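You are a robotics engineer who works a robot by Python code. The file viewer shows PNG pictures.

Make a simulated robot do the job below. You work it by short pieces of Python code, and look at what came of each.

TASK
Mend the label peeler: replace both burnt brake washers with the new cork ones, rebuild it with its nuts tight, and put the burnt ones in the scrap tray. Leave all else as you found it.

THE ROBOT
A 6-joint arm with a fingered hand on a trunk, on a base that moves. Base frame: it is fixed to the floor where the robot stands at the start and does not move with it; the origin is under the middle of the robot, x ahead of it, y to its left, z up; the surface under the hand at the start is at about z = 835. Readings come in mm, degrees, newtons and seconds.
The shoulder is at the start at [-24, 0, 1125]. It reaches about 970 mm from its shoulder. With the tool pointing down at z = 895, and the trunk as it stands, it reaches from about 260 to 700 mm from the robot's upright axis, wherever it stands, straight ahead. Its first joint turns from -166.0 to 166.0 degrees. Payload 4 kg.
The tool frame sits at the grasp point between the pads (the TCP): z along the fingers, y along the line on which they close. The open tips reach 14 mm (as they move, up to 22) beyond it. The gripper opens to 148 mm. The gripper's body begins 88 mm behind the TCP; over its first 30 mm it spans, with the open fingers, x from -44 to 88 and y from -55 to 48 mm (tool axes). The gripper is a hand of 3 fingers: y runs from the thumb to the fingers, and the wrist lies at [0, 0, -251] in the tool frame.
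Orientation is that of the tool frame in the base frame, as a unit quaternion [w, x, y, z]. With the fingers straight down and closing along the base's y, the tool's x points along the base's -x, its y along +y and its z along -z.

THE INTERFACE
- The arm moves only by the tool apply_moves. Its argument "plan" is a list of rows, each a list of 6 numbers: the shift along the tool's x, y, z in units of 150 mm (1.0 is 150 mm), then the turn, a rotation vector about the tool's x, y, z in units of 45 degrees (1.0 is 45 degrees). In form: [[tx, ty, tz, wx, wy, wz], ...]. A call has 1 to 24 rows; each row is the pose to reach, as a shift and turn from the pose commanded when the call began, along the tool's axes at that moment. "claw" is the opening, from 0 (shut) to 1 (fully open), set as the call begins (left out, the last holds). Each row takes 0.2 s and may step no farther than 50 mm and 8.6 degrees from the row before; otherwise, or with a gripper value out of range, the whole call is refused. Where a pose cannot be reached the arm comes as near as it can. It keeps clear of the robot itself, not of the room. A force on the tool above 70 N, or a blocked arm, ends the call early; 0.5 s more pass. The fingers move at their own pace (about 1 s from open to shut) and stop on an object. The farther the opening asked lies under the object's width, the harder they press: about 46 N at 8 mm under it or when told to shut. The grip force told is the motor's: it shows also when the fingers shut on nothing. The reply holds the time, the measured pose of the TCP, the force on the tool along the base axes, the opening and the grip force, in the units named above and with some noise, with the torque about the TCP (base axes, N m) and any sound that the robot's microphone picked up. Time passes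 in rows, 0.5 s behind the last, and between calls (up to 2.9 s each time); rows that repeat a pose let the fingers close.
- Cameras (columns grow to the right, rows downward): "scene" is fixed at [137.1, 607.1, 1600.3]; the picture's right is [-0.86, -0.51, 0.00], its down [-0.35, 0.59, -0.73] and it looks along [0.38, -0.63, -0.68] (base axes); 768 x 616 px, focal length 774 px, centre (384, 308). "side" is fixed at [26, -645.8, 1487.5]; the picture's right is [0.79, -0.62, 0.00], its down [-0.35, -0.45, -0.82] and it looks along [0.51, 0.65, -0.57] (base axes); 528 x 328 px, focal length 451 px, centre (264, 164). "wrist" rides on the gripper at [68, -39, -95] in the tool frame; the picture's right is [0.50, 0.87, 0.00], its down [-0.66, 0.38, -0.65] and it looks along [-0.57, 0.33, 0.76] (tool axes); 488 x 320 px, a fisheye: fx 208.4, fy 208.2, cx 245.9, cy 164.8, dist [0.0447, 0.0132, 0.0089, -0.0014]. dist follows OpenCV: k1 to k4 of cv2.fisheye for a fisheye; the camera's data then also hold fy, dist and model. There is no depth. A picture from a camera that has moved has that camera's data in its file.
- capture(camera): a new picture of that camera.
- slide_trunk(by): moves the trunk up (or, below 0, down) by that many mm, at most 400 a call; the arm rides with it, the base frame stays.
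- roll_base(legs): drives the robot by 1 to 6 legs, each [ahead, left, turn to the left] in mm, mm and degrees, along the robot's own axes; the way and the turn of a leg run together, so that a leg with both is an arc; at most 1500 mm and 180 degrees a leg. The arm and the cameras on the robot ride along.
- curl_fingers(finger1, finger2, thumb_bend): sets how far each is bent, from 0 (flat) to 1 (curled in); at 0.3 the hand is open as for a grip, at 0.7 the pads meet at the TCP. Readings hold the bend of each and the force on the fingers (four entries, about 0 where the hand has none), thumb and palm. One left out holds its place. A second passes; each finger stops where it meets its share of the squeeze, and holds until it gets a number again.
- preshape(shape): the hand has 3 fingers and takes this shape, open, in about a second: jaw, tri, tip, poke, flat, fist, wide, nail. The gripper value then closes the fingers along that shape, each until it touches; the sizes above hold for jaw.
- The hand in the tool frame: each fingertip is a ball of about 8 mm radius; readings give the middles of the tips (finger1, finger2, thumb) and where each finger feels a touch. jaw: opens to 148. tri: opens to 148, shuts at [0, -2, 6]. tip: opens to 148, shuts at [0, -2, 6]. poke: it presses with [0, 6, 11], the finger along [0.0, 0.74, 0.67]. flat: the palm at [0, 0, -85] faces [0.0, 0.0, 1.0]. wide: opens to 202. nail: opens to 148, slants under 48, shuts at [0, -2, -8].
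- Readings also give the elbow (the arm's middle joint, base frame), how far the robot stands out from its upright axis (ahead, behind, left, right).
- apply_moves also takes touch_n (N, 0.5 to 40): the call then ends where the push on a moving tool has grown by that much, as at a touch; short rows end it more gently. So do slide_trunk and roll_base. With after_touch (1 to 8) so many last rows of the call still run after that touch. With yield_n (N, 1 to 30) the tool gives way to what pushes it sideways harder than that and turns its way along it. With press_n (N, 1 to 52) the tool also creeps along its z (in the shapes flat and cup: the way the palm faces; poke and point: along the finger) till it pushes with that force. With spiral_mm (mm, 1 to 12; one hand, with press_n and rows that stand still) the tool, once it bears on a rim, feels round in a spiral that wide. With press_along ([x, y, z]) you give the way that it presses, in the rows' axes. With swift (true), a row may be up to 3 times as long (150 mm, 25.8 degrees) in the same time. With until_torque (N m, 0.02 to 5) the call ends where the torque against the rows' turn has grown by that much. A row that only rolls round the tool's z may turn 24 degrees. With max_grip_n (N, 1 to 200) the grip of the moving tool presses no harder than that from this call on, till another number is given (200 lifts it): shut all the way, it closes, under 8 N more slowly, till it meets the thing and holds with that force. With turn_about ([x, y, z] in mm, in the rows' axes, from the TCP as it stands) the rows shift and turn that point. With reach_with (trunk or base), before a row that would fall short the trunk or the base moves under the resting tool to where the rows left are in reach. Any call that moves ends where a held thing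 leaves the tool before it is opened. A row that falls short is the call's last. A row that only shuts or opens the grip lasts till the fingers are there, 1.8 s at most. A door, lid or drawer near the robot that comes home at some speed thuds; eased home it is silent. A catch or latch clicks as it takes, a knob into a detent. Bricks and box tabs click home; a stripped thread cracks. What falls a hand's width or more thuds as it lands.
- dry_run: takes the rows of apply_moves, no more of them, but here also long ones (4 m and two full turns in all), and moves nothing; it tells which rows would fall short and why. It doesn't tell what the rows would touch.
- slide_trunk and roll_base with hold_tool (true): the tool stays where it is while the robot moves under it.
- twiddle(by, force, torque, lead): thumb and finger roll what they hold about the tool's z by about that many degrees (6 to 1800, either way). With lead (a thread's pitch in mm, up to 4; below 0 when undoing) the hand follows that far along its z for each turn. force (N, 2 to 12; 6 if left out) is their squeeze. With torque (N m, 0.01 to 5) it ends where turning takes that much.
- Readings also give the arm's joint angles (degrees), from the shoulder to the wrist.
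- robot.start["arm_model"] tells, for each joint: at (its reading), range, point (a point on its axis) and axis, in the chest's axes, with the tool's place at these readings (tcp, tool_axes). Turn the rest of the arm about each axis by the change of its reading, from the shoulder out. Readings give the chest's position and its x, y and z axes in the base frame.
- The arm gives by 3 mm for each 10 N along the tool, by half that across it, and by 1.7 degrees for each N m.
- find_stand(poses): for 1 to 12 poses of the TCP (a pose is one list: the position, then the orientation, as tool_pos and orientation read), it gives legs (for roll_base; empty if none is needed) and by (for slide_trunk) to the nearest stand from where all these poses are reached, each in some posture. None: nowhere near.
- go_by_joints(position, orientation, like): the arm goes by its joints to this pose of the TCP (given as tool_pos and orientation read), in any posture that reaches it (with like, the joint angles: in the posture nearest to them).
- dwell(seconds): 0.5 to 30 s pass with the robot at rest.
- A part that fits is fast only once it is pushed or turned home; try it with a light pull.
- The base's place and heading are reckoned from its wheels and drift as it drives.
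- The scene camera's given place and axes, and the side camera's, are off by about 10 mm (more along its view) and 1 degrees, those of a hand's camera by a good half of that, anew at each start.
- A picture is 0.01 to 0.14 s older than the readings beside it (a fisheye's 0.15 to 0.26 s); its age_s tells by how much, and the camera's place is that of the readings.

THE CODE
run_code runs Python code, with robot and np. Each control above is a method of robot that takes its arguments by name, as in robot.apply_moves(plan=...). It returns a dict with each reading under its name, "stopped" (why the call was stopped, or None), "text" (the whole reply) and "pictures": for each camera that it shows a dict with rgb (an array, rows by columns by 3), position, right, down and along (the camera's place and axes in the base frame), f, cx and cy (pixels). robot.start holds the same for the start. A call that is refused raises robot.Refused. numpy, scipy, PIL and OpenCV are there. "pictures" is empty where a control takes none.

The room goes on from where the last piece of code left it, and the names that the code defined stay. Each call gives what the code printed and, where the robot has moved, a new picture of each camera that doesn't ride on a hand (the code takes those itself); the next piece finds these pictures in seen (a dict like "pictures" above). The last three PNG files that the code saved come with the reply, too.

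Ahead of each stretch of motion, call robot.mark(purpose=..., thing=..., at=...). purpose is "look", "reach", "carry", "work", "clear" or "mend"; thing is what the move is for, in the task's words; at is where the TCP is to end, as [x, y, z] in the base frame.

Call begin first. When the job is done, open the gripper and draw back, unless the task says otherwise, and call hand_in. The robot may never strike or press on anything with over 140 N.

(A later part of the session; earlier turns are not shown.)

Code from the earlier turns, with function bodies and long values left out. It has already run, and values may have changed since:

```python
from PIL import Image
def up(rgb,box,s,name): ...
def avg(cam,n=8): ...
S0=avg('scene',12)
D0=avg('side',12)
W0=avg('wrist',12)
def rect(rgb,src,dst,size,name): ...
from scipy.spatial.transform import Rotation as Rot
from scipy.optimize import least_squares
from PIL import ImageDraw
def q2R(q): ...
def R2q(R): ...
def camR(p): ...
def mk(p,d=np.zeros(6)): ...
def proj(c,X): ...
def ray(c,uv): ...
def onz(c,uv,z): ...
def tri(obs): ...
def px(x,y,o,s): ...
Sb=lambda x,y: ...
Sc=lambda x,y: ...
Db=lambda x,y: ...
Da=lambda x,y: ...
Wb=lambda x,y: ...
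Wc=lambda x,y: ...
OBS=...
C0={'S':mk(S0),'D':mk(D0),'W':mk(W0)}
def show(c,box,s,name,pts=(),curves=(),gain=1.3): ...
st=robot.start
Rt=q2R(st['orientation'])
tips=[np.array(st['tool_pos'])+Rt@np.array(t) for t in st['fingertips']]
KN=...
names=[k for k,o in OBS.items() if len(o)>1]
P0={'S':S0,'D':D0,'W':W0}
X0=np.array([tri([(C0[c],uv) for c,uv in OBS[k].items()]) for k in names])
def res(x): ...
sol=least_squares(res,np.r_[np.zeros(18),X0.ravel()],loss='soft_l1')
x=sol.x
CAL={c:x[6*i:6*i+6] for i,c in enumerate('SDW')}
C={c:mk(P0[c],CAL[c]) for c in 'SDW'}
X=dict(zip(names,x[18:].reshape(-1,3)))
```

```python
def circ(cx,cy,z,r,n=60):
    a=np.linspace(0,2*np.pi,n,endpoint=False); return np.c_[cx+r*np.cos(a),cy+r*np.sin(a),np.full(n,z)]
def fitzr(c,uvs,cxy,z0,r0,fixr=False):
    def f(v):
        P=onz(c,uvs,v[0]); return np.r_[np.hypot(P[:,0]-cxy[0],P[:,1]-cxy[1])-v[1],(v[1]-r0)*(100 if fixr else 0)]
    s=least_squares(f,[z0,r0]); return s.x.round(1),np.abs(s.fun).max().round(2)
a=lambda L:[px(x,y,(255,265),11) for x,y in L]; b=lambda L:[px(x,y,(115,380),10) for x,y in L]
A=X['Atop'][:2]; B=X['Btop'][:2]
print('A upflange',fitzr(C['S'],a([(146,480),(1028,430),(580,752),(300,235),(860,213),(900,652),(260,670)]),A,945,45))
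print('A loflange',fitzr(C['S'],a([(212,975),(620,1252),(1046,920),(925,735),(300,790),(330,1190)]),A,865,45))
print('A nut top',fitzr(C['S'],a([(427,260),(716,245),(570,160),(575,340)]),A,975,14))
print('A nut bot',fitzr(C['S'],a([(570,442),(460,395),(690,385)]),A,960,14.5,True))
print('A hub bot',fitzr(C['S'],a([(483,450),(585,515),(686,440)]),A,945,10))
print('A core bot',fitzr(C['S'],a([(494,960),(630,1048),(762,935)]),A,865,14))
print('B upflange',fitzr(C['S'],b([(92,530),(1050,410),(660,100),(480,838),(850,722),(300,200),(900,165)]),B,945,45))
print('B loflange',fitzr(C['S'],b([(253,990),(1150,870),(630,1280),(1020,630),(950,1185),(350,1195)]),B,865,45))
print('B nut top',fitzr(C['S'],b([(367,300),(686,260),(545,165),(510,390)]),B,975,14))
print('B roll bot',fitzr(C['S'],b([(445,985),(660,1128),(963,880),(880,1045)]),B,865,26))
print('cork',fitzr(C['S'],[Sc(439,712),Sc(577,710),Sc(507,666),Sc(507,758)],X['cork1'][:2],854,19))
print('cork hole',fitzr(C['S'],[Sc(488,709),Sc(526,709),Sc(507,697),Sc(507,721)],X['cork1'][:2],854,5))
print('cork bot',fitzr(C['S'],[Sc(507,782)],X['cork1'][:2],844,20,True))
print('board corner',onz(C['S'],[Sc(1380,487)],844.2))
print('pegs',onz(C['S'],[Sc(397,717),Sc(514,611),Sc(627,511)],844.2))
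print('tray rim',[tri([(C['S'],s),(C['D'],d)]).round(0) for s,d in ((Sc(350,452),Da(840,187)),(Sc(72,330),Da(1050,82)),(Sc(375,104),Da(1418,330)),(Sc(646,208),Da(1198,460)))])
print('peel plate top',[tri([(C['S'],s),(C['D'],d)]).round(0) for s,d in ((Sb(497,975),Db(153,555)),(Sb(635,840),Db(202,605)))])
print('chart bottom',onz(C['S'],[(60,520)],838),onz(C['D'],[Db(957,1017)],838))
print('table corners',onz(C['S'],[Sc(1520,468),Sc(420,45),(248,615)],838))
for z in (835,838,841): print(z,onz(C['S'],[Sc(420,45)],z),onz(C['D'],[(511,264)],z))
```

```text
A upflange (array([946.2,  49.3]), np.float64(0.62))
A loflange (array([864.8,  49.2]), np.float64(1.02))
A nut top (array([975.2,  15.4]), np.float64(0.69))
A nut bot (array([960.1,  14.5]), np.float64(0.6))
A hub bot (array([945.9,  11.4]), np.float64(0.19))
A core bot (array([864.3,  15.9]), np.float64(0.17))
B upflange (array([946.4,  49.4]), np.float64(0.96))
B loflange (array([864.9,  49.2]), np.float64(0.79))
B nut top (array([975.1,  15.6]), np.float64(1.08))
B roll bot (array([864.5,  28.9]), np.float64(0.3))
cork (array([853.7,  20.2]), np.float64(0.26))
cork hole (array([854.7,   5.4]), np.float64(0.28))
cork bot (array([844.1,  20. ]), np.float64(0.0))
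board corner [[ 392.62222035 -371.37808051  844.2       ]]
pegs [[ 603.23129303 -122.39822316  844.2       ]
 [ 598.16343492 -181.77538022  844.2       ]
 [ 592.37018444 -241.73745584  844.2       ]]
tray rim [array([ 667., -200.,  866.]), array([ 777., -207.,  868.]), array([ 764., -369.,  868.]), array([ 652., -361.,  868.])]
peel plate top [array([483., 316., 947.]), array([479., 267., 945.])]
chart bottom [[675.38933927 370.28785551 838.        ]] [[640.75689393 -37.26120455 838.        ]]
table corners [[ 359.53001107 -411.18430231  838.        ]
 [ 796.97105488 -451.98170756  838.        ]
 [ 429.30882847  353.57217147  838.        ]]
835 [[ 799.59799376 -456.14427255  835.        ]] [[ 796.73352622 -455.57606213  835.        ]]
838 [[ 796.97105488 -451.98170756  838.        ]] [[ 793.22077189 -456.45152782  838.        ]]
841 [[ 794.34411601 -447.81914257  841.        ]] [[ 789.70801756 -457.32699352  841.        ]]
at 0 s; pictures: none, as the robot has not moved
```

```python
R0=np.diag([-1.,1,-1])
def poseR(yaw,tx=0,ty=0): return Rot.from_rotvec(np.radians([tx,ty,0])).as_matrix()@Rot.from_euler('z',yaw,degrees=True).as_matrix()@R0
LAST={'r':robot.start,'yaw':0.}
LOG=[]
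def cur(r=None):
    r=r or LAST['r']; R=q2R(r['orientation']); z=-R[:,2]; ax=np.cross([0,0,1],z); s=np.linalg.norm(ax)
    tv=ax/s*np.arctan2(s,z[2]) if s>1e-9 else np.zeros(3)
    M=Rot.from_rotvec(-tv).as_matrix()@R@R0; yaw=np.degrees(np.arctan2(M[1,0],M[0,0]))
    j=r['joint angles']; est=-90.8-j[0]-j[6]
    yaw+=360*np.round((est-yaw)/360)
    return np.r_[r['tool_pos'],yaw,np.degrees(tv[:2])]
def rep(r,tag=''):
    LAST['r']=r; LOG.append({k:v for k,v in r.items() if k!='pictures'})
    print(tag,'t',r['clock'],'pose',cur(r).round(1).tolist(),'F',r['contact_force'],'T',r['torque'],'gap',r['finger_gap'],'grip',r['finger_force'],'stop',r['stopped'])
    known=set(robot.start.keys())
    ex={k:v for k,v in r.items() if k not in known}
    if ex: print('   ',ex)
    return r
def fing(r=None):
    r=r or LAST['r']; print('   bend',r['bend'],'ff',r['finger forces'],'tips',r['fingertips'],'j',r['joint angles'])
def rows_of(P,base=None):
    b=cur() if base is None else base; Rb=poseR(*b[3:]); out=[]
    for p in P:
        d=Rb.T@(p[:3]-b[:3]); w=Rot.from_matrix(Rb.T@poseR(*p[3:])).as_rotvec(degrees=True)
        if abs(p[3]-b[3])>90 and np.sign(w[2])!=np.sign(b[3]-p[3]):
            n=np.linalg.norm(w); w=w*(n-360)/n
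        out.append([float(v) for v in np.r_[d/150,w/45]])
    return out
def path(wps,rad=40,vmax=42,wmax=8.0,acc=14,vend=5,start=None,v0=6):
    # rounded polyline in (x,y,z,yaw,tx,ty), sampled with eased speed
    W=[cur() if start is None else np.array(start,float)]+[np.r_[w,np.zeros(6-len(w))].astype(float) for w in wps]
    k=vmax/wmax
    def dist(a,b): return max(np.linalg.norm((a-b)[:3]),k*np.linalg.norm((a-b)[3:]))
    rads=rad if hasattr(rad,'__len__') else [rad]*len(W)
    D=[W[0]]
    for i in range(1,len(W)-1):
        la=np.linalg.norm((W[i]-W[i-1])[:3])+1e-6; lb=np.linalg.norm((W[i+1]-W[i])[:3])+1e-6
        a=W[i]+(W[i-1]-W[i])*min(rads[i-1]/la,0.5 if i>1 else 1); b=W[i]+(W[i+1]-W[i])*min(rads[i-1]/lb,0.5 if i<len(W)-2 else 1)
        D+=list(np.linspace(D[-1],a,40)[1:])
        D+=[(1-t)**2*a+2*t*(1-t)*W[i]+t*t*b for t in np.linspace(0,1,40)[1:]]
    D+=list(np.linspace(D[-1],W[-1],40)[1:]); D=np.array(D)
    s=np.r_[0,np.cumsum([dist(D[i],D[i+1])+1e-9 for i in range(len(D)-1)])]; L=s[-1]
    ss=np.linspace(0,L,600); v=np.minimum(vmax,np.minimum(np.sqrt(v0**2+2*acc*ss),np.sqrt(vend**2+2*acc*0.6*(L-ss))))
    t=np.r_[0,np.cumsum(np.diff(ss)/((v[1:]+v[:-1])/2))]; n=max(1,int(np.ceil(t[-1])))
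    sk=np.interp(np.linspace(0,t[-1],n+1)[1:],t,ss)
    return np.array([np.interp(sk,s,D[:,j]) for j in range(6)]).T
def go(wps,tag='',kw={},**pk):
    P=path(wps,**pk); 
    for i in range(0,len(P),24):
        r=rep(robot.apply_moves(plan=rows_of(P[i:i+24]),**kw),tag+' n=%d'%len(P))
        if r['stopped']: break
    return r
def dry(P):
    r=robot.dry_run(plan=rows_of([np.r_[p,np.zeros(6-len(p))] for p in P])); print(r['text'] if isinstance(r,dict) else r)
print(cur())
for p in ([562,36,1040],[582,263,1080],[487,400,862],[590,390,862],[480,500,930],[545,455,862],[510,510,862],[700,-280,900],[680,-250,880],[600,390,1000]):
    print(p,end=' '); dry([p])
print(robot.find_stand(poses=[[590,390,862]+R2q(poseR(0)),[510,510,862]+R2q(poseR(0)),[700,-280,900]+R2q(poseR(0))]))
```

```text
[ 4.43500000e+02 -2.18500000e+02  1.14870000e+03  1.14591521e-01
  0.00000000e+00  0.00000000e+00]
[562, 36, 1040] every row is in reach
fingertips at the last pose, as now bent (base frame): [[492.0, 78.0, 1034.0], [634.0, 78.0, 1034.0], [563.0, -45.0, 1034.0]]
[582, 263, 1080] every row is in reach
fingertips at the last pose, as now bent (base frame): [[513.0, 305.0, 1074.0], [655.0, 305.0, 1074.0], [584.0, 182.0, 1074.0]]
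[487, 400, 862] every row is in reach
fingertips at the last pose, as now bent (base frame): [[418.0, 442.0, 856.0], [560.0, 442.0, 856.0], [489.0, 319.0, 856.0]]
[590, 390, 862] would fall short: row 1 (row 1: the arm is stretched; short by 4.0 mm and 0.0 degrees; no clear posture reaches the last pose from here; it does with the base 100.0 mm ahead and 0.0 to the left; it does with the tool turned by [11.0, -11.0, 0.0] degrees about the base axes; with reach_with the robot looks for a place from which the rows are in reach)
fingertips at the last pose, as now bent (base frame): [[521.0, 432.0, 856.0], [663.0, 432.0, 856.0], [592.0, 309.0, 856.0]]
[480, 500, 930] every row is in reach
fingertips at the last pose, as now bent (base frame): [[411.0, 542.0, 924.0], [553.0, 542.0, 924.0], [482.0, 419.0, 924.0]]
[545, 455, 862] would fall short: row 1 (row 1: the arm is stretched; short by 6.0 mm and 0.0 degrees; no clear posture reaches the last pose from here; it does with the base 100.0 mm ahead and 0.0 to the left; it does with the tool turned by [11.0, -11.0, 0.0] degrees about the base axes; with reach_with the robot looks for a place from which the rows are in reach)
fingertips at the last pose, as now bent (base frame): [[476.0, 497.0, 856.0], [618.0, 497.0, 856.0], [547.0, 374.0, 856.0]]
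[510, 510, 862] would fall short: row 1 (row 1: the arm is stretched; short by 23.0 mm and 0.0 degrees; no clear posture reaches the last pose from here; it does with the base 100.0 mm ahead and 0.0 to the left; it does with the tool turned by [30.0, 0.0, 0.0] degrees about the base axes; with reach_with the robot looks for a place from which the rows are in reach)
fingertips at the last pose, as now bent (base frame): [[441.0, 552.0, 856.0], [583.0, 552.0, 856.0], [512.0, 429.0, 856.0]]
[700, -280, 900] would fall short: row 1 (row 1: the arm is stretched; short by 78.0 mm and 0.0 degrees; no clear posture reaches the last pose from here; it does with the base 200.0 mm ahead and 0.0 to the left; it does with the tool turned by [0.0, -30.0, 0.0] degrees about the base axes; with reach_with the robot looks for a place from which the rows are in reach)
fingertips at the last pose, as now bent (base frame): [[630.0, -238.0, 894.0], [772.0, -239.0, 894.0], [701.0, -362.0, 894.0]]
[680, -250, 880] would fall short: row 1 (row 1: the arm is stretched; short by 36.0 mm and 0.0 degrees; no clear posture reaches the last pose from here; it does with the base 100.0 mm ahead and 0.0 to the left; it does with the tool turned by [0.0, -30.0, 0.0] degrees about the base axes; with reach_with the robot looks for a place from which the rows are in reach)
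fingertips at the last pose, as now bent (base frame): [[610.0, -208.0, 874.0], [752.0, -209.0, 874.0], [681.0, -332.0, 874.0]]
[600, 390, 1000] would fall short: row 1 (row 1: the arm is stretched; short by 38.0 mm and 0.0 degrees; no clear posture reaches the last pose from here; it does with the base 100.0 mm ahead and 0.0 to the left; it does with the tool turned by [21.0, -21.0, 0.0] degrees about the base axes; with reach_with the robot looks for a place from which the rows are in reach)
fingertips at the last pose, as now bent (base frame): [[531.0, 432.0, 994.0], [673.0, 432.0, 994.0], [602.0, 309.0, 994.0]]
{'stopped': None, 'text': 'legs: [[225.0, 0.0, 0.0]]\nby: 0.0', 'legs': [[225.0, 0.0, 0.0]], 'by': 0.0, 'pictures': {}}
at 0 s; pictures: scene, side
```

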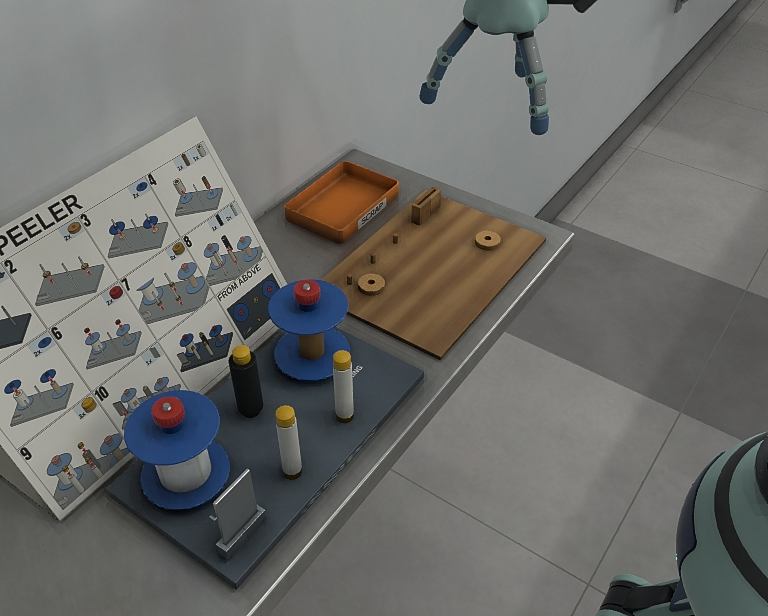

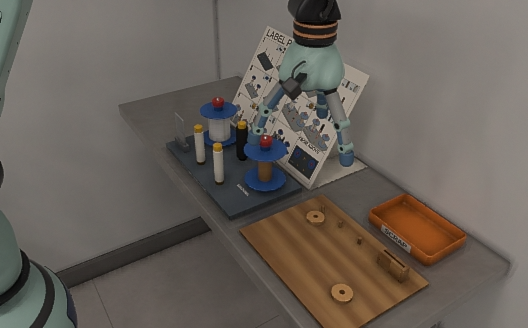

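```python
VIEWS={}
def look(name,cams=('wrist','scene','side'),n=4):
    v={'r':{k:x for k,x in LAST['r'].items() if k!='pictures'}}
    for c in cams: v[c]=avg(c,n)
    VIEWS[name]=v; return v
VIEWS['v0']={'r':{k:x for k,x in robot.start.items() if k!='pictures'},'wrist':W0,'scene':S0,'side':D0}
robot.mark(purpose='reach',thing='nut of the backing reel',at=[562,36,979])
r=go([[535,-25,1085,-150]],kw=dict(claw=0.42),vmax=42,wmax=8.3,acc=20,vend=15); fing()
v=look('v1')
cw=mk(v['wrist'],CAL['W'])
show(cw,(0,0,488,320),3,'a.png',list(X.values()))
```

```text
n=20 t 4.5 pose [536.2, -24.9, 1083.8, -150.2, -0.1, -0.1] F [1.0, 0.6, 0.6] T [-0.01, 0.02, 0.01] gap 63.1 grip 0.0 stop None
    {"joints allow a turn about the tool's z of": [110.0, -230.0]}
   bend [0.54, 0.54, 0.53] ff [0.1, 0.0, 0.1, 0.0, 0.1, 0.0] tips [[33.1, 18.9, 5.0], [-32.6, 18.6, 4.5], [-0.4, -39.6, 6.1]] j [2.7, 23.4, 0.0, 80.6, 0.4, 68.2, 57.4]
at 4 s; pictures: scene, side, a.png
```

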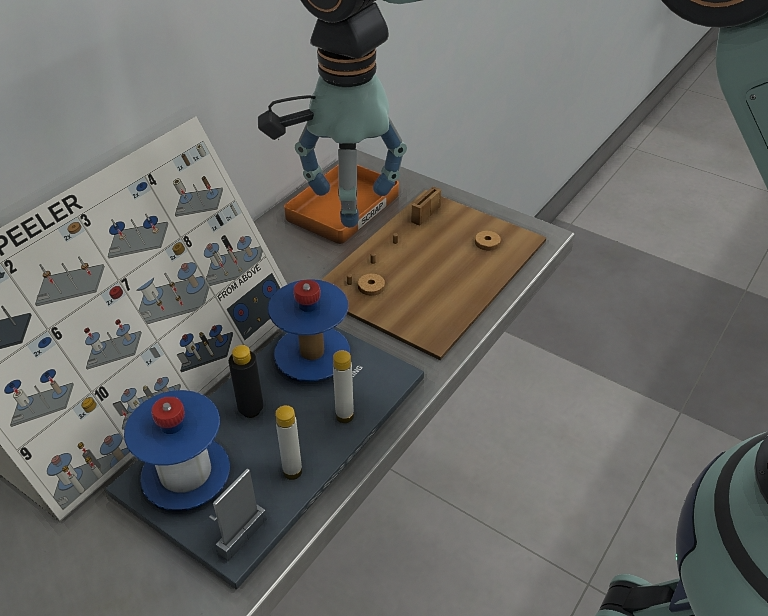

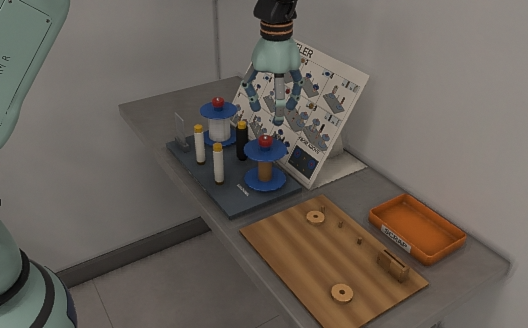

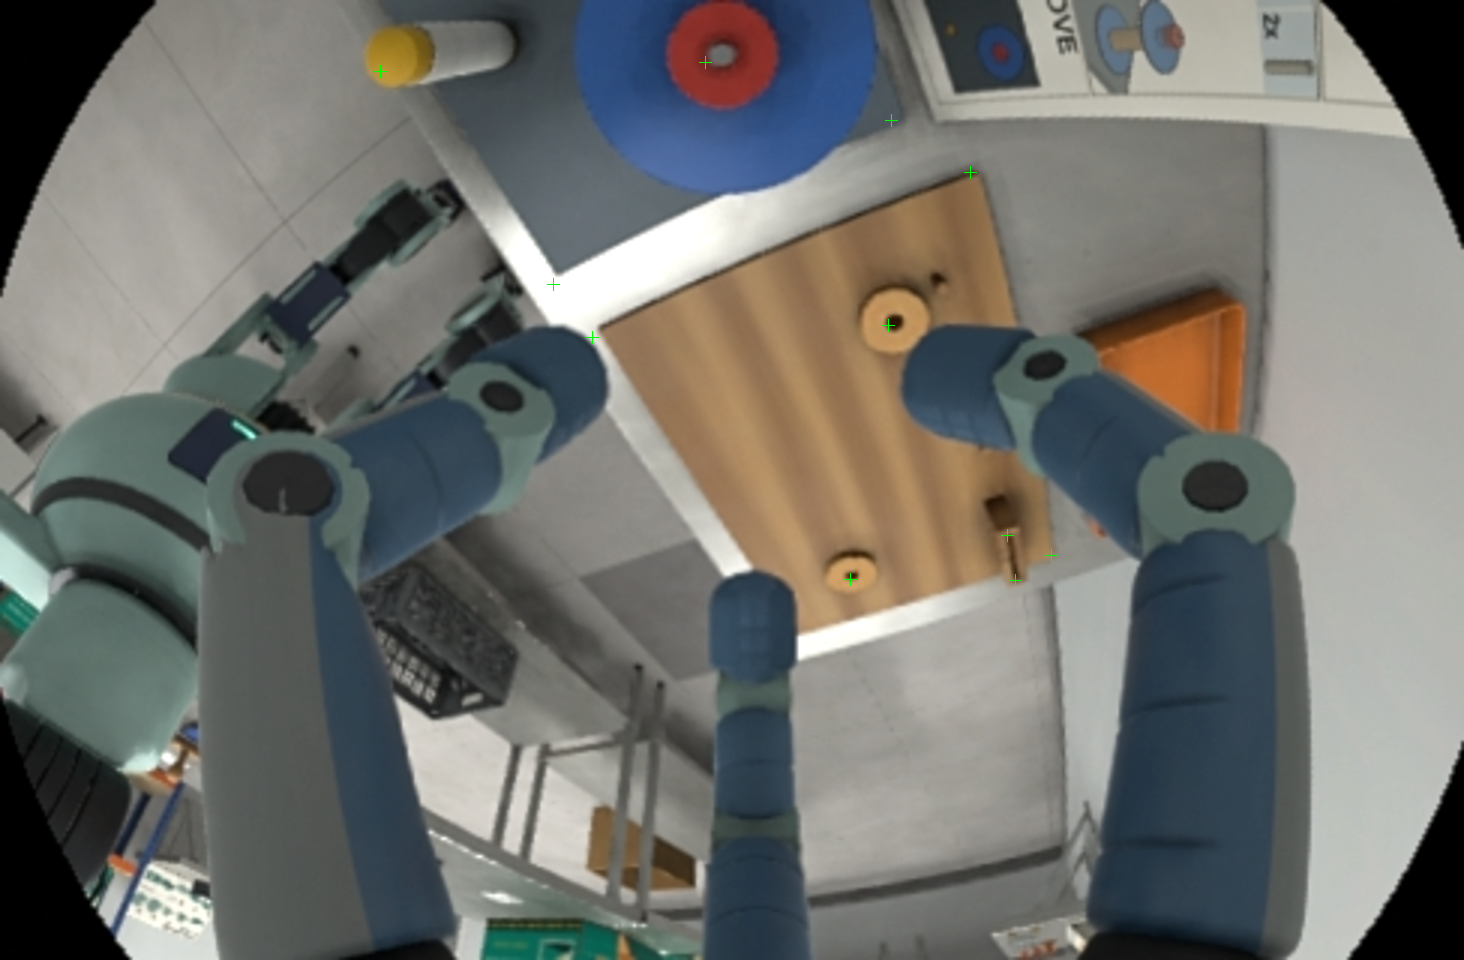

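```python
r=go([[562,36,1040,-225],[562,36,1015,-245]],rad=25,vmax=42,wmax=8.3,acc=20,vend=8,v0=15); fing()
v=look('v2')
cw=mk(v['wrist'],CAL['W'])
show(cw,(0,0,488,320),3,'a.png',list(X.values()),gain=1.1)
show(mk(VIEWS['v1']['wrist'],CAL['W']),(110,0,420,220),5,'b.png',gain=1.1)
r=LAST['r']; tp=[np.array(r['tool_pos'])+q2R(r['orientation'])@np.array(t) for t in r['fingertips']]
show(mk(v['scene'],CAL['S']),(220,100,400,330),6,'c.png',tp)
```

```text
n=14 t 7.8 pose [560.9, 36.1, 1015.5, -244.8, 0.0, 0.3] F [0.2, 0.0, -0.5] T [0.0, -0.01, -0.04] gap 63.1 grip 0.0 stop None
    {"joints allow a turn about the tool's z of": [10.0, -330.0]}
   bend [0.54, 0.54, 0.53] ff [0.0, 0.0, 0.0, 0.1, 0.0, 0.1] tips [[33.1, 18.9, 5.0], [-32.6, 18.6, 4.5], [-0.4, -39.6, 6.1]] j [-3.7, 31.1, 0.0, 79.0, -0.6, 62.5, 158.9]
at 8 s; pictures: scene, side, a.png, b.png, c.png
```

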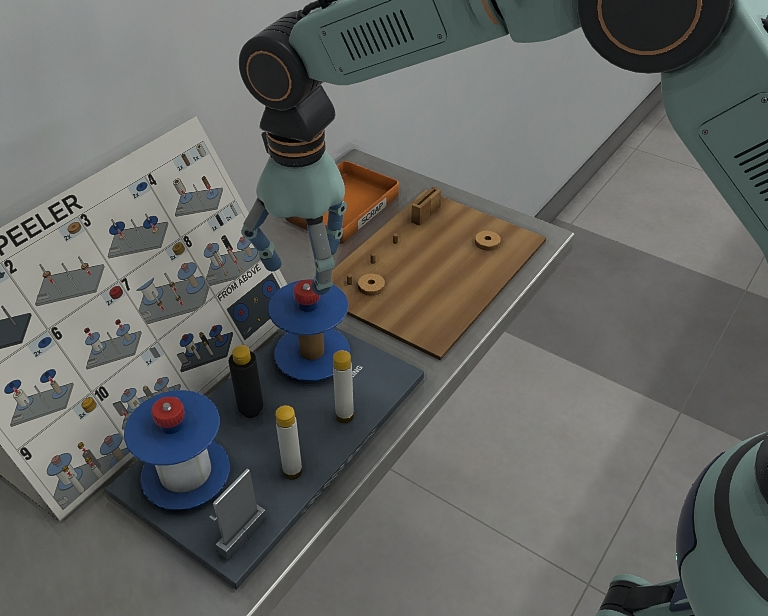

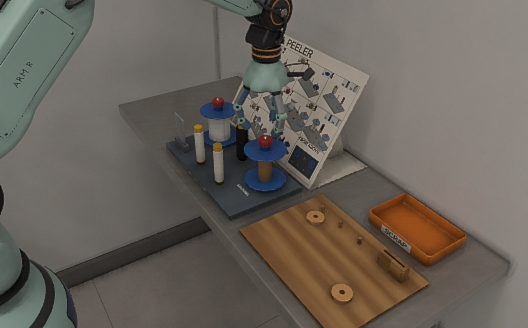

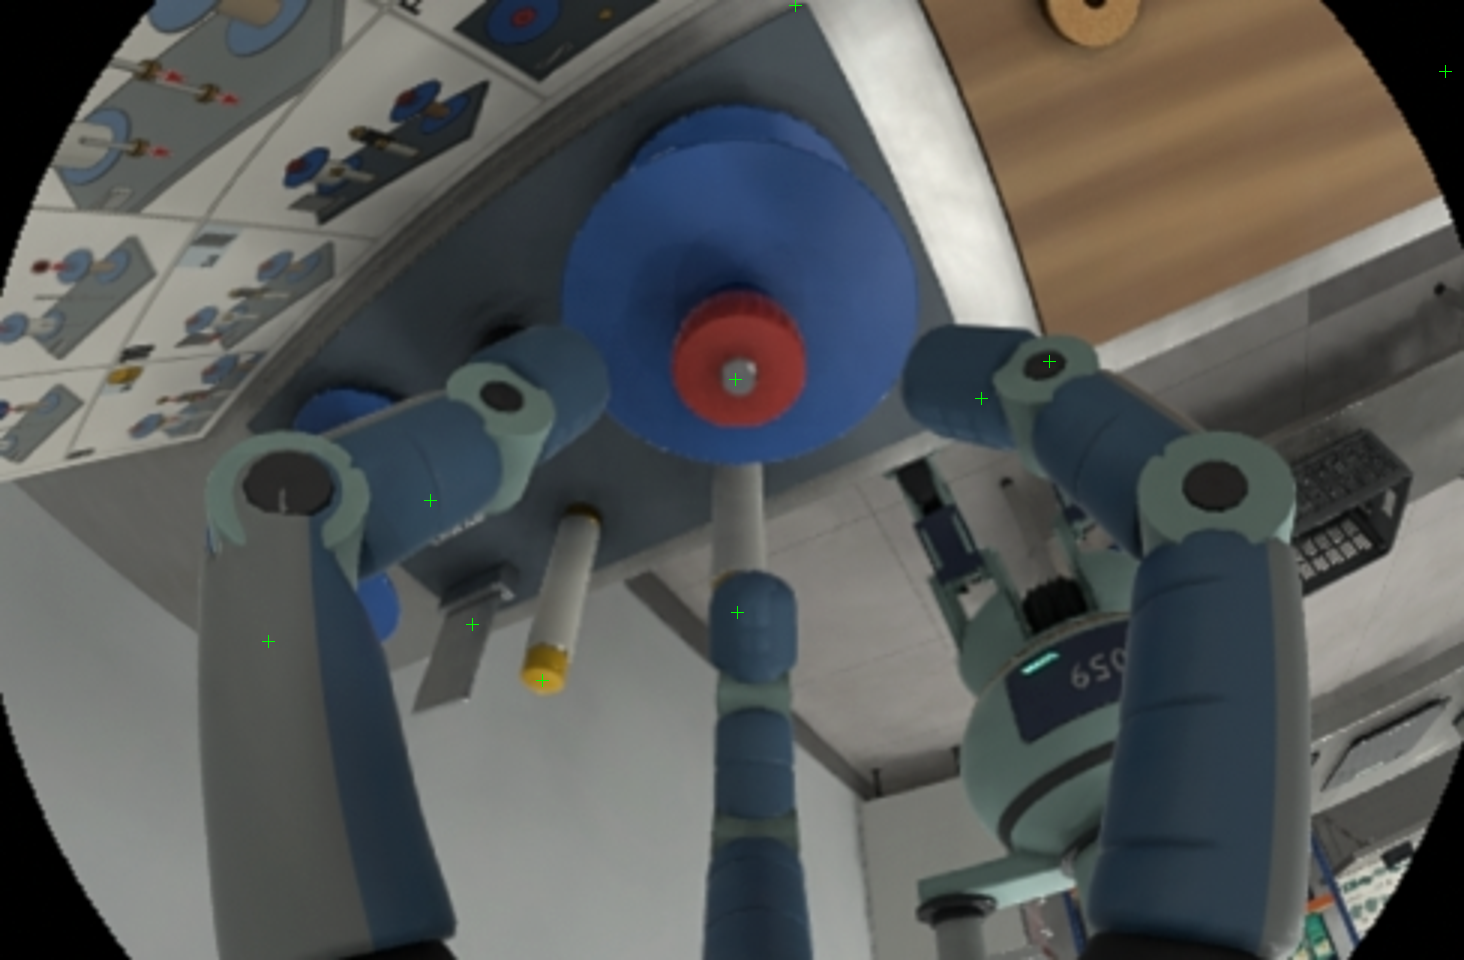

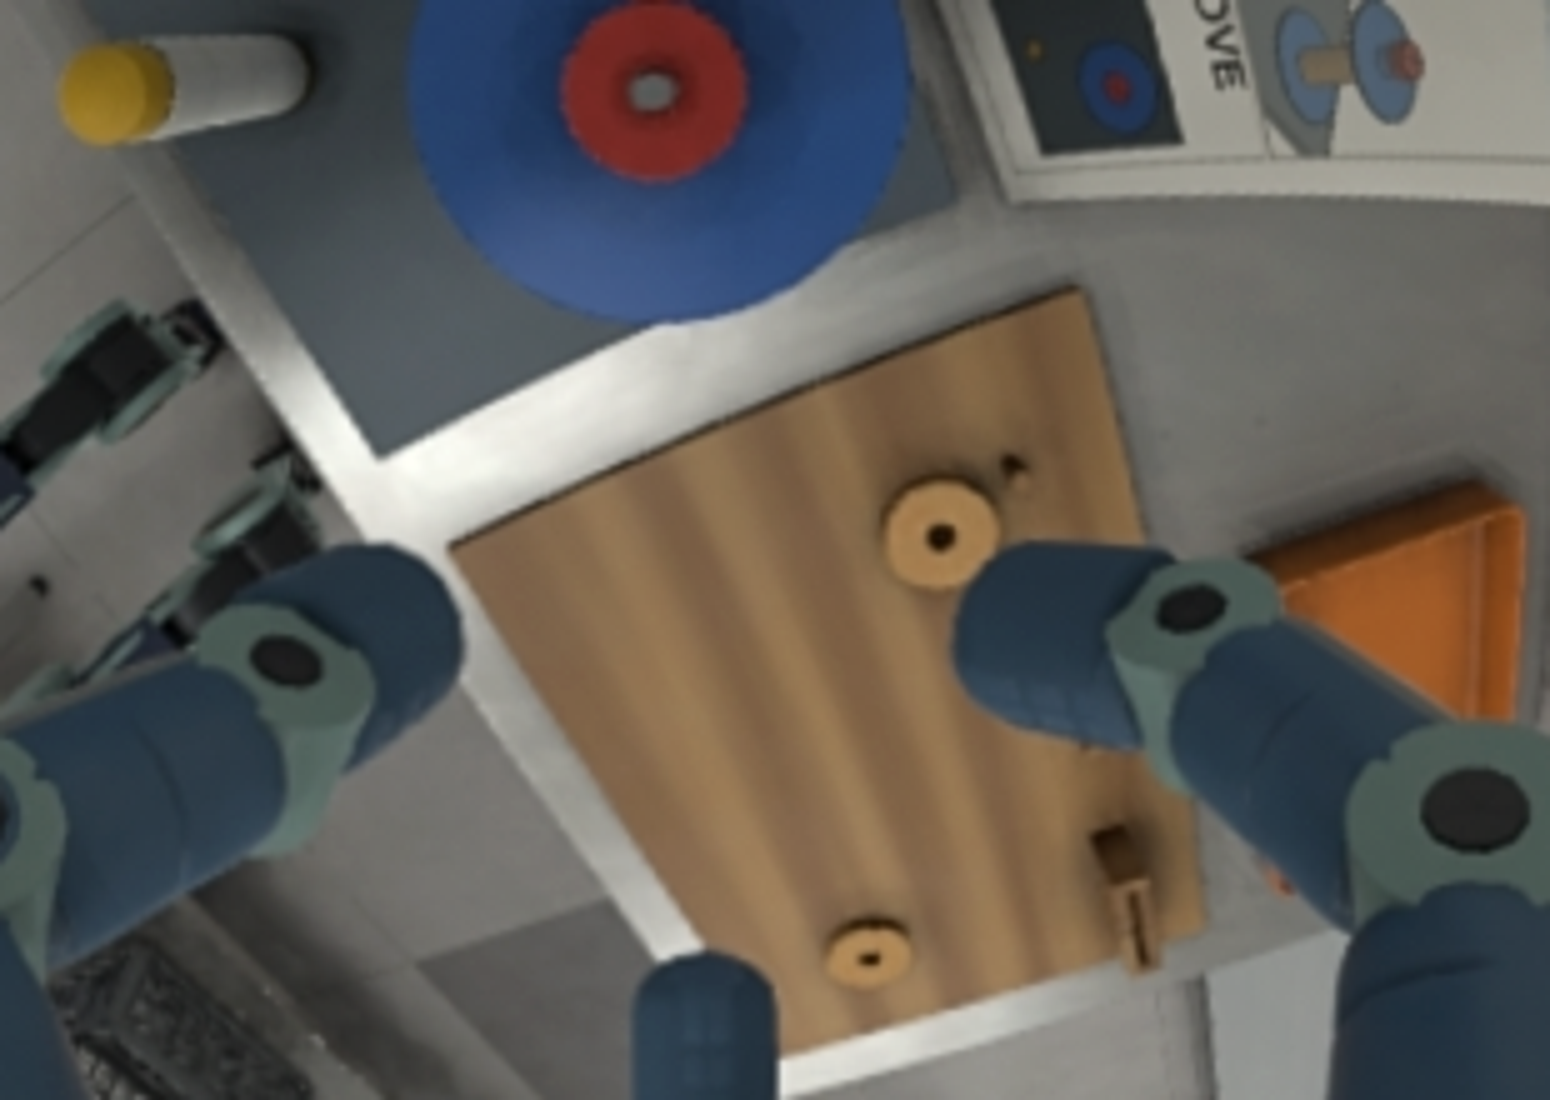

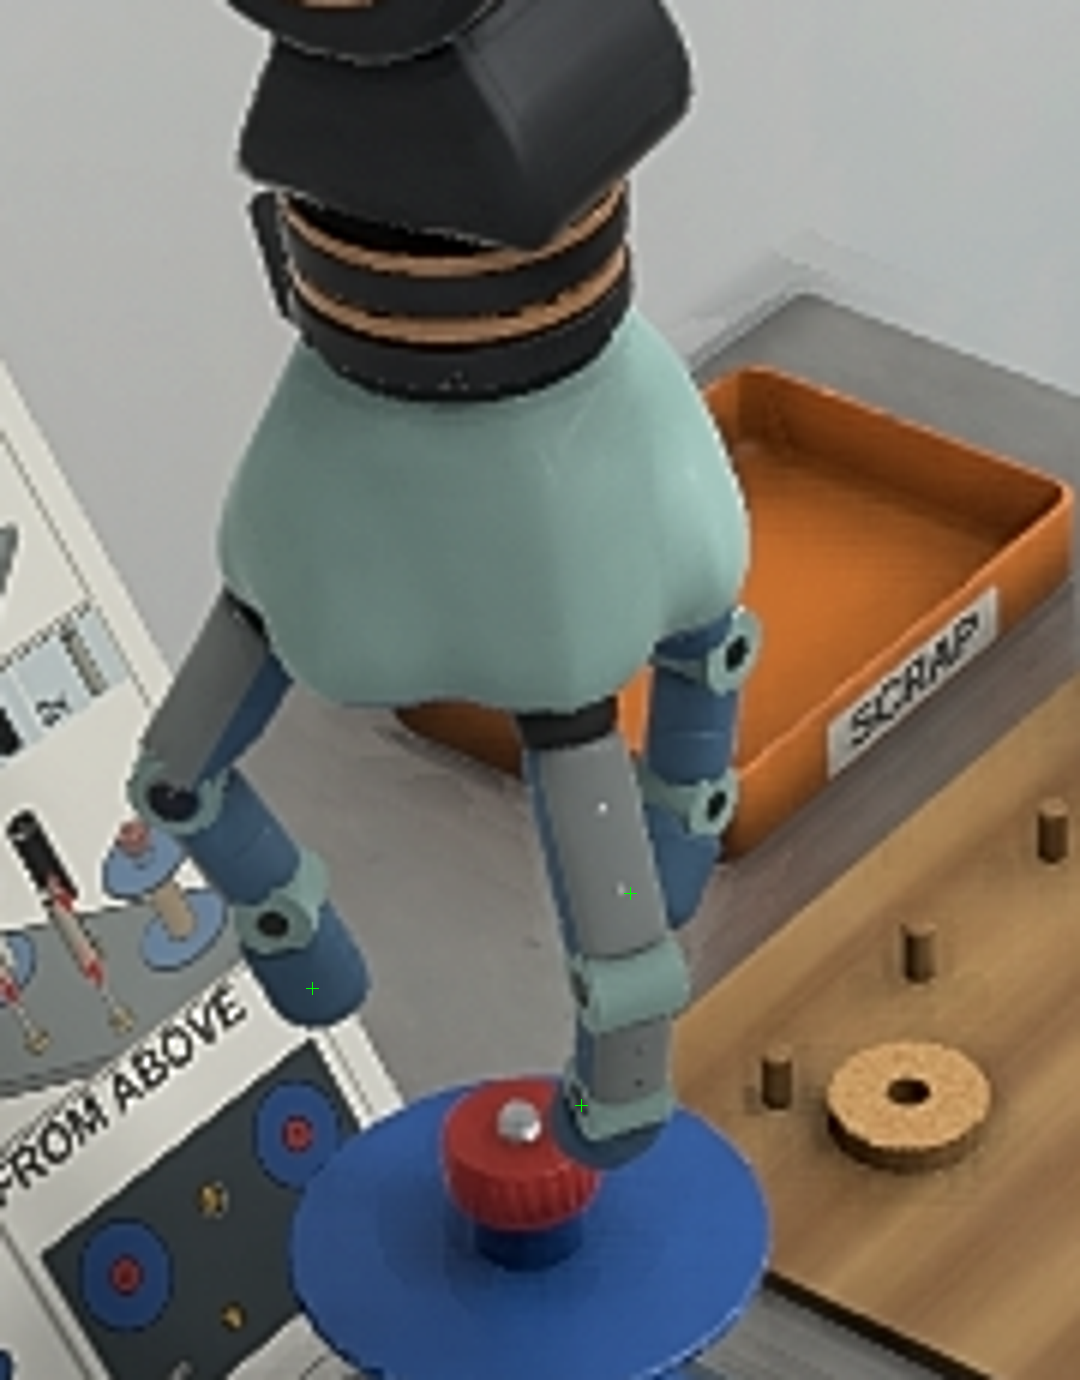

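```python
V1=lambda x,y:px(x,y,(110,0),5)
WOBS={'v0':{k:o['W'] for k,o in OBS.items() if 'W' in o},
'v1':{'Atop':V1(651,91),'cap1':V1(105,94),'cork1':V1(940,537),'cork2':V1(870,959),'bd_nl':V1(449,547),'bd_fl':V1(1081,290),'bd_fr':V1(1209,928),'pl_nr':V1(379,459),'pl_fr':V1(956,202)},
'v2':{'Atop':(738/3,378/3),'cap2':(543/3,682/3),'pl_fr':(806/3,3/3)}}
KN2=[('S',t,uv,1.5) for c,t,uv in KN if c=='S']+[('D',t,uv,1.5) for c,t,uv in KN if c=='D']
FIX={}
def bundle():
    global CAL,C,X,VP
    vs=list(WOBS); nv=len(vs); X0=np.array([X[k] for k in names])
    def res(x):
        Cs={c:mk(P0[c],x[6*i:6*i+6]) for i,c in enumerate('SD')}; XX=dict(zip(names,x[18+6*nv:].reshape(-1,3))); r=[]
        for k in names:
            for c,uv in OBS[k].items():
                if c!='W': r+=list((proj(Cs[c],XX[k])[0]-uv)/(0.4 if k[:2] not in('ch','pl') else 1))
        for i,vn in enumerate(vs):
            d=x[18+6*i:24+6*i]; cw=mk(VIEWS[vn]['wrist'],x[12:18]+d); r+=list(d/[.4,.4,.4,.08,.08,.08])
            for k,uv in WOBS[vn].items(): r+=list((proj(cw,XX[k])[0]-uv)/(0.4 if k[:2] not in('ch','pl') else 1))
        for c,T,uv,s in KN2: r+=list((proj(Cs[c],T)[0]-uv)/s)
        r+=list(x[0:6]/[7,7,14,.8,.8,.8])+list(x[6:12]/[7,7,14,.8,.8,.8])+list(x[12:18]/[4,4,7,.5,.5,.5])
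        for a,b in (('bd_nl','bd_fl'),('bd_nl','bd_fr'),('cork1','cork2'),('Atop','Btop'),('cap1','cap2'),('cap1','cap3'),('pl_nr','pl_fr'),('pl_nr','pl_nl'),('ch_tr','ch_tl')): r.append((XX[a][2]-XX[b][2])/.2)
        for (k,i),(val,s) in FIX.items(): r.append((XX[k][i]-val)/s)
        return np.array(r)
    sol=least_squares(res,np.r_[CAL['S'],CAL['D'],CAL['W'],np.zeros(6*nv),X0.ravel()],loss='soft_l1'); x=sol.x
    CAL={c:x[6*i:6*i+6] for i,c in enumerate('SDW')}; C={c:mk(P0[c],CAL[c]) for c in 'SDW'}; X=dict(zip(names,x[18+6*nv:].reshape(-1,3)))
    VP={vn:x[18+6*i:24+6*i] for i,vn in enumerate(vs)}
    sd=np.sqrt(np.diag(np.linalg.inv(sol.jac.T@sol.jac)))
    print(x[:18].reshape(3,6).round(2),sol.cost,'sdW',sd[12:18].round(2))
    for j,k in enumerate(names): print(k,X[k].round(1),sd[18+6*nv+3*j:][:3].round(1),{vn:(proj(mk(VIEWS[vn]['wrist'],CAL['W']+VP[vn]),X[k])[0]-WOBS[vn][k]).round(1).tolist() for vn in vs if k in WOBS[vn]})
bundle()
def tipsW(r=None):
    r=r or LAST['r']; return np.array([np.array(r['tool_pos'])+q2R(r['orientation'])@np.array(t) for t in r['fingertips']])
cw=mk(VIEWS['v2']['wrist'],CAL['W']); A=X['Atop'][:2]; zt=X['Atop'][2]
show(cw,(140,20,360,240),6,'a.png',list(tipsW())+[X['Atop']],[circ(*A,zt-2.8,15.5),circ(*A,zt-31.6,49.3),circ(*A,zt-113,49.3)],gain=1.1)
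```

```text
[[ 9.760e+00  2.230e+00  6.600e-01  1.200e-01  6.900e-01  5.600e-01]
 [-2.200e-01 -6.540e+00 -1.721e+01  3.000e-01 -1.000e-02 -5.700e-01]
 [-4.250e+00 -1.530e+00  1.002e+01  4.500e-01  1.000e-02  8.000e-02]] 28.404948202605475 sdW [1.03 1.31 1.39 0.17 0.17 0.28]
Atop [562.9  37.5 975.9] [0.7 0.9 1.7] {'v0': [0.2, 0.1], 'v1': [0.1, -0.1], 'v2': [0.1, -0.0]}
Btop [582.3 266.6 975.9] [1.6 2.1 1.8] {'v0': [-0.2, -0.5]}
cork1 [ 572.8 -131.2  851.1] [0.8 0.8 2.2] {'v0': [0.3, 0.2], 'v1': [0.3, 0.0]}
cork2 [ 468.6 -313.1  851. ] [1.1 1.3 2.2] {'v0': [0.2, -0.1], 'v1': [0.5, 0.3]}
bd_nl [420.9 -55.5 840.9] [0.9 0.9 2.2] {'v0': [-0.4, 0.1], 'v1': [-0.3, 0.7]}
bd_fl [648.8 -75.8 840.9] [1.2 1.1 2.2] {'v0': [-0.2, -0.4], 'v1': [-0.0, -0.4]}
bd_fr [ 621.6 -392.4  840.9] [1.8 1.7 2.2] {'v0': [-0.0, -0.0], 'v1': [-0.2, -0.3]}
cap1 [473.6 100.1 956.9] [1.1 1.3 1.7] {'v0': [-0.0, 0.5], 'v1': [-0.3, 0.4]}
cap2 [481.8 199.2 957. ] [1.4 1.7 1.7] {'v2': [-0.0, -0.8]}
cap3 [577.5 151.2 956.8] [1.2 1.6 1.7] {'v0': [0.1, 0.4]}
pl_nr [424.8 -14.9 847.7] [1.3 1.3 2.4] {'v0': [0.1, -0.0], 'v1': [0.5, 0.3]}
pl_fr [620.9 -32.8 847.7] [1.3 1.2 2.4] {'v0': [-0.8, -0.8], 'v1': [-0.3, 0.4], 'v2': [-0.7, 0.2]}
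pl_nl [453.8 342.1 847.7] [2.3 2.5 2.4] {}
ch_tr [ 785.8  -53.5 1099.2] [2.2 1.9 2. ] {'v0': [0.0, 0.4]}
ch_tl [ 823.4  365.8 1099.2] [7.1 9.  2.1] {'v0': [-0.4, -0.2]}
slot1 [ 589.9 -304.8  876. ] [1.4 1.3 2.3] {'v0': [0.0, 0.1]}
slot2 [ 584.7 -355.7  877.1] [1.7 1.5 2.4] {'v0': [0.1, -0.6]}
at 8 s; pictures: a.png
```

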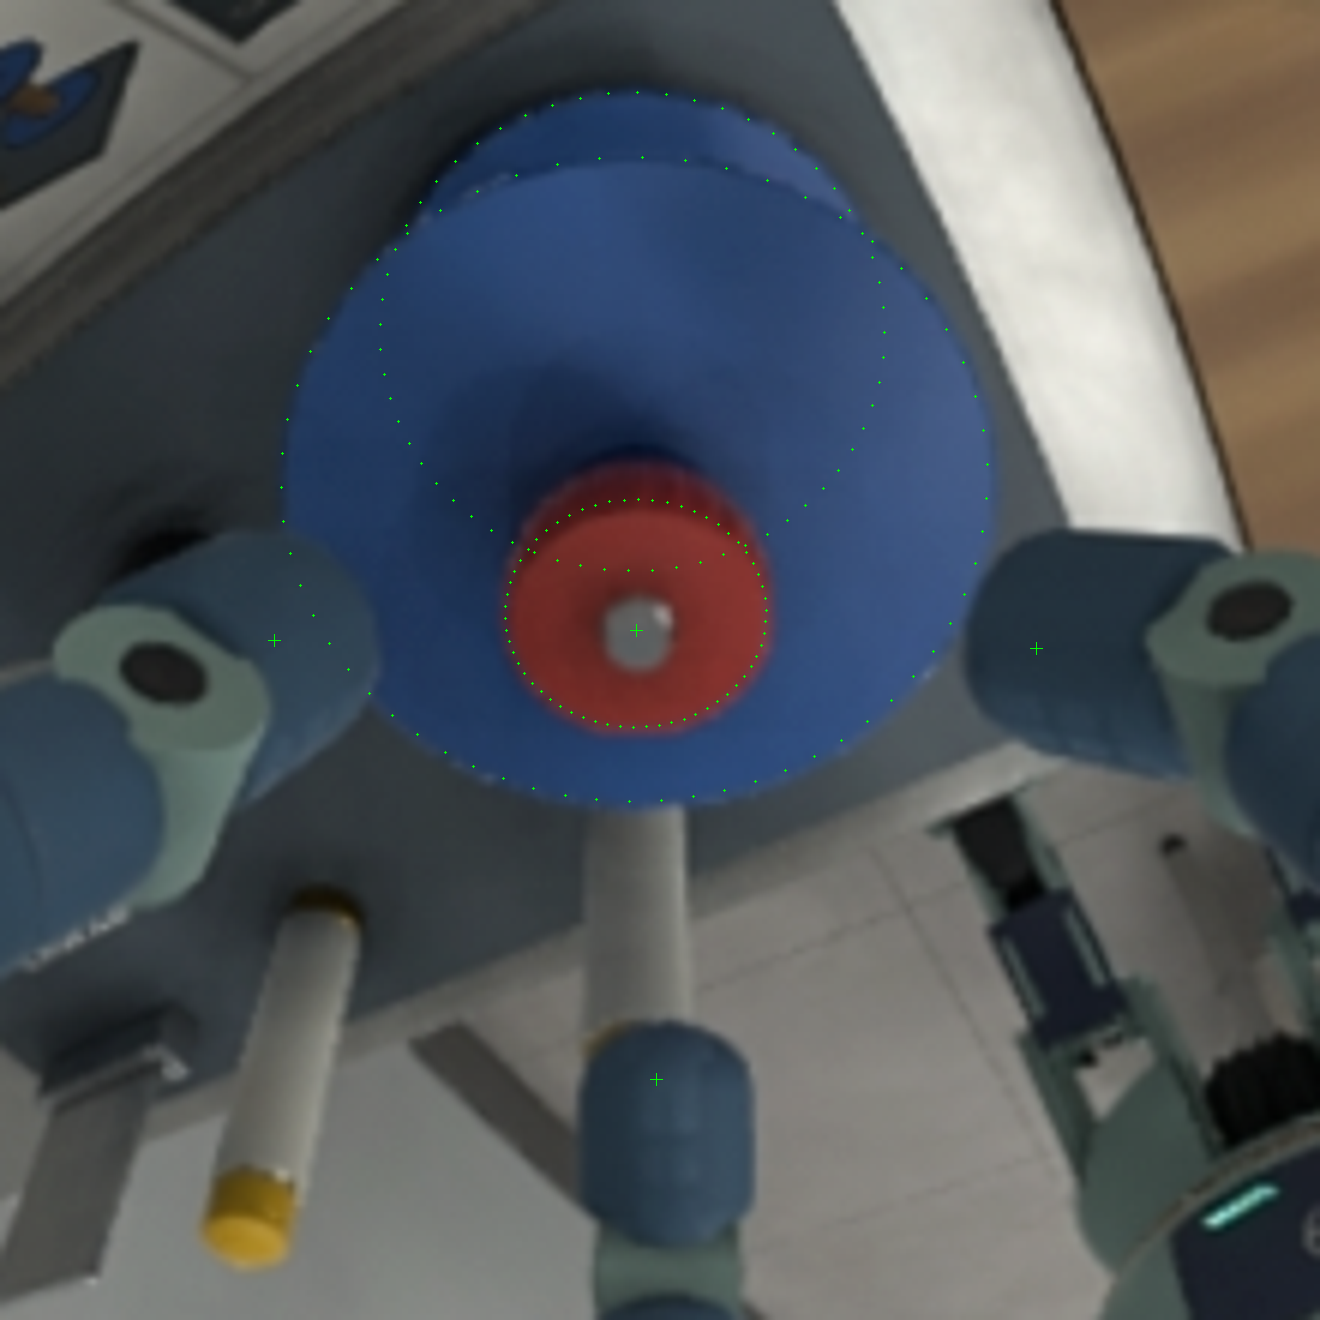

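```python
def hold(n=1,tag='',**kw): return rep(robot.apply_moves(plan=[[0]*6]*n,**kw),tag)
def centre(r=None):
    T=tipsW(r); M=np.c_[2*T[:,:2],np.ones(3)]; s=np.linalg.solve(M,(T[:,:2]**2).sum(1)); return np.r_[s[:2],T[:,2].mean(),np.sqrt(s[2]+s[0]**2+s[1]**2)].round(2)
r=go([[562.9,37.5,971.5,-245]],vmax=20,acc=8,vend=3)
r=hold(3,claw=0,max_grip_n=25); fing(); print(centre()); print(r['text'])
v=look('v3')
show(mk(v['wrist'],CAL['W']),(140,40,360,260),5,'a.png',list(tipsW())+[X['Atop']],gain=1.1)
show(mk(v['scene'],CAL['S']),(240,200,380,350),7,'b.png',tipsW())
```

```text
n=5 t 9.2 pose [562.8, 38.1, 971.8, -244.8, 0.0, 0.3] F [0.1, 0.3, 0.3] T [-0.02, -0.01, 0.03] gap 63.1 grip 0.1 stop None
    {"joints allow a turn about the tool's z of": [10.0, -330.0]}
 t 11.7 pose [560.9, 47.1, 971.6, -244.9, 0.3, -0.0] F [-9.1, 18.4, 2.0] T [0.02, 0.1, 0.18] gap 19.7 grip 24.7 stop None
    {'mean force': [-1.09, 3.1, 0.46], 'touch': [None, None, [1.5, -12.1, 3.1]], "joints allow a turn about the tool's z of": [10.0, -330.0]}
   bend [0.76, 0.72, 0.65] ff [0.0, 0.1, 0.1, 0.0, 18.7, 0.0] tips [[-7.2, 10.3, -5.3], [-9.2, 0.1, -0.4], [-0.6, -12.6, 3.3]] j [-4.4, 34.0, 0.0, 81.8, -0.3, 56.6, 159.5]
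[562.16  39.44 972.42  16.79]
clock: 11.7
tool_pos: [560.9, 47.1, 971.6]
orientation: [-0.002, 0.844, -0.537, -0.001]
contact_force: [-9.1, 18.4, 2.0]
mean force: [-1.09, 3.1, 0.46]
torque: [0.02, 0.1, 0.18]
finger_gap: 19.7
finger_force: 24.7
shape: jaw
bend: [0.76, 0.72, 0.65]
finger forces: [0.0, 0.1, 0.1, 0.0, 18.7, 0.0]
fingertips: [[-7.2, 10.3, -5.3], [-9.2, 0.1, -0.4], [-0.6, -12.6, 3.3]]
touch: [-, -, [1.5, -12.1, 3.1]]
joint angles: [-4.4, 34.0, 0.0, 81.8, -0.3, 56.6, 159.5]
elbow: [249.6, 20.2, 1381.3]
joints allow a turn about the tool's z of: [10.0, -330.0]
trunk travel left (down, up): [-275.0, 42.0]
robot x, y, heading: [3.8, -1.5, -0.1]
stands out: [651.0, 278.0, 359.0, 260.0]
chest position: [-54.8, 3.0, 1128.0]
chest axes: [[0.9913, 0.0007, -0.1314], [-0.001, 1.0, -0.0021], [0.1314, 0.0022, 0.9913]]
at 12 s; pictures: scene, side, a.png, b.png
```

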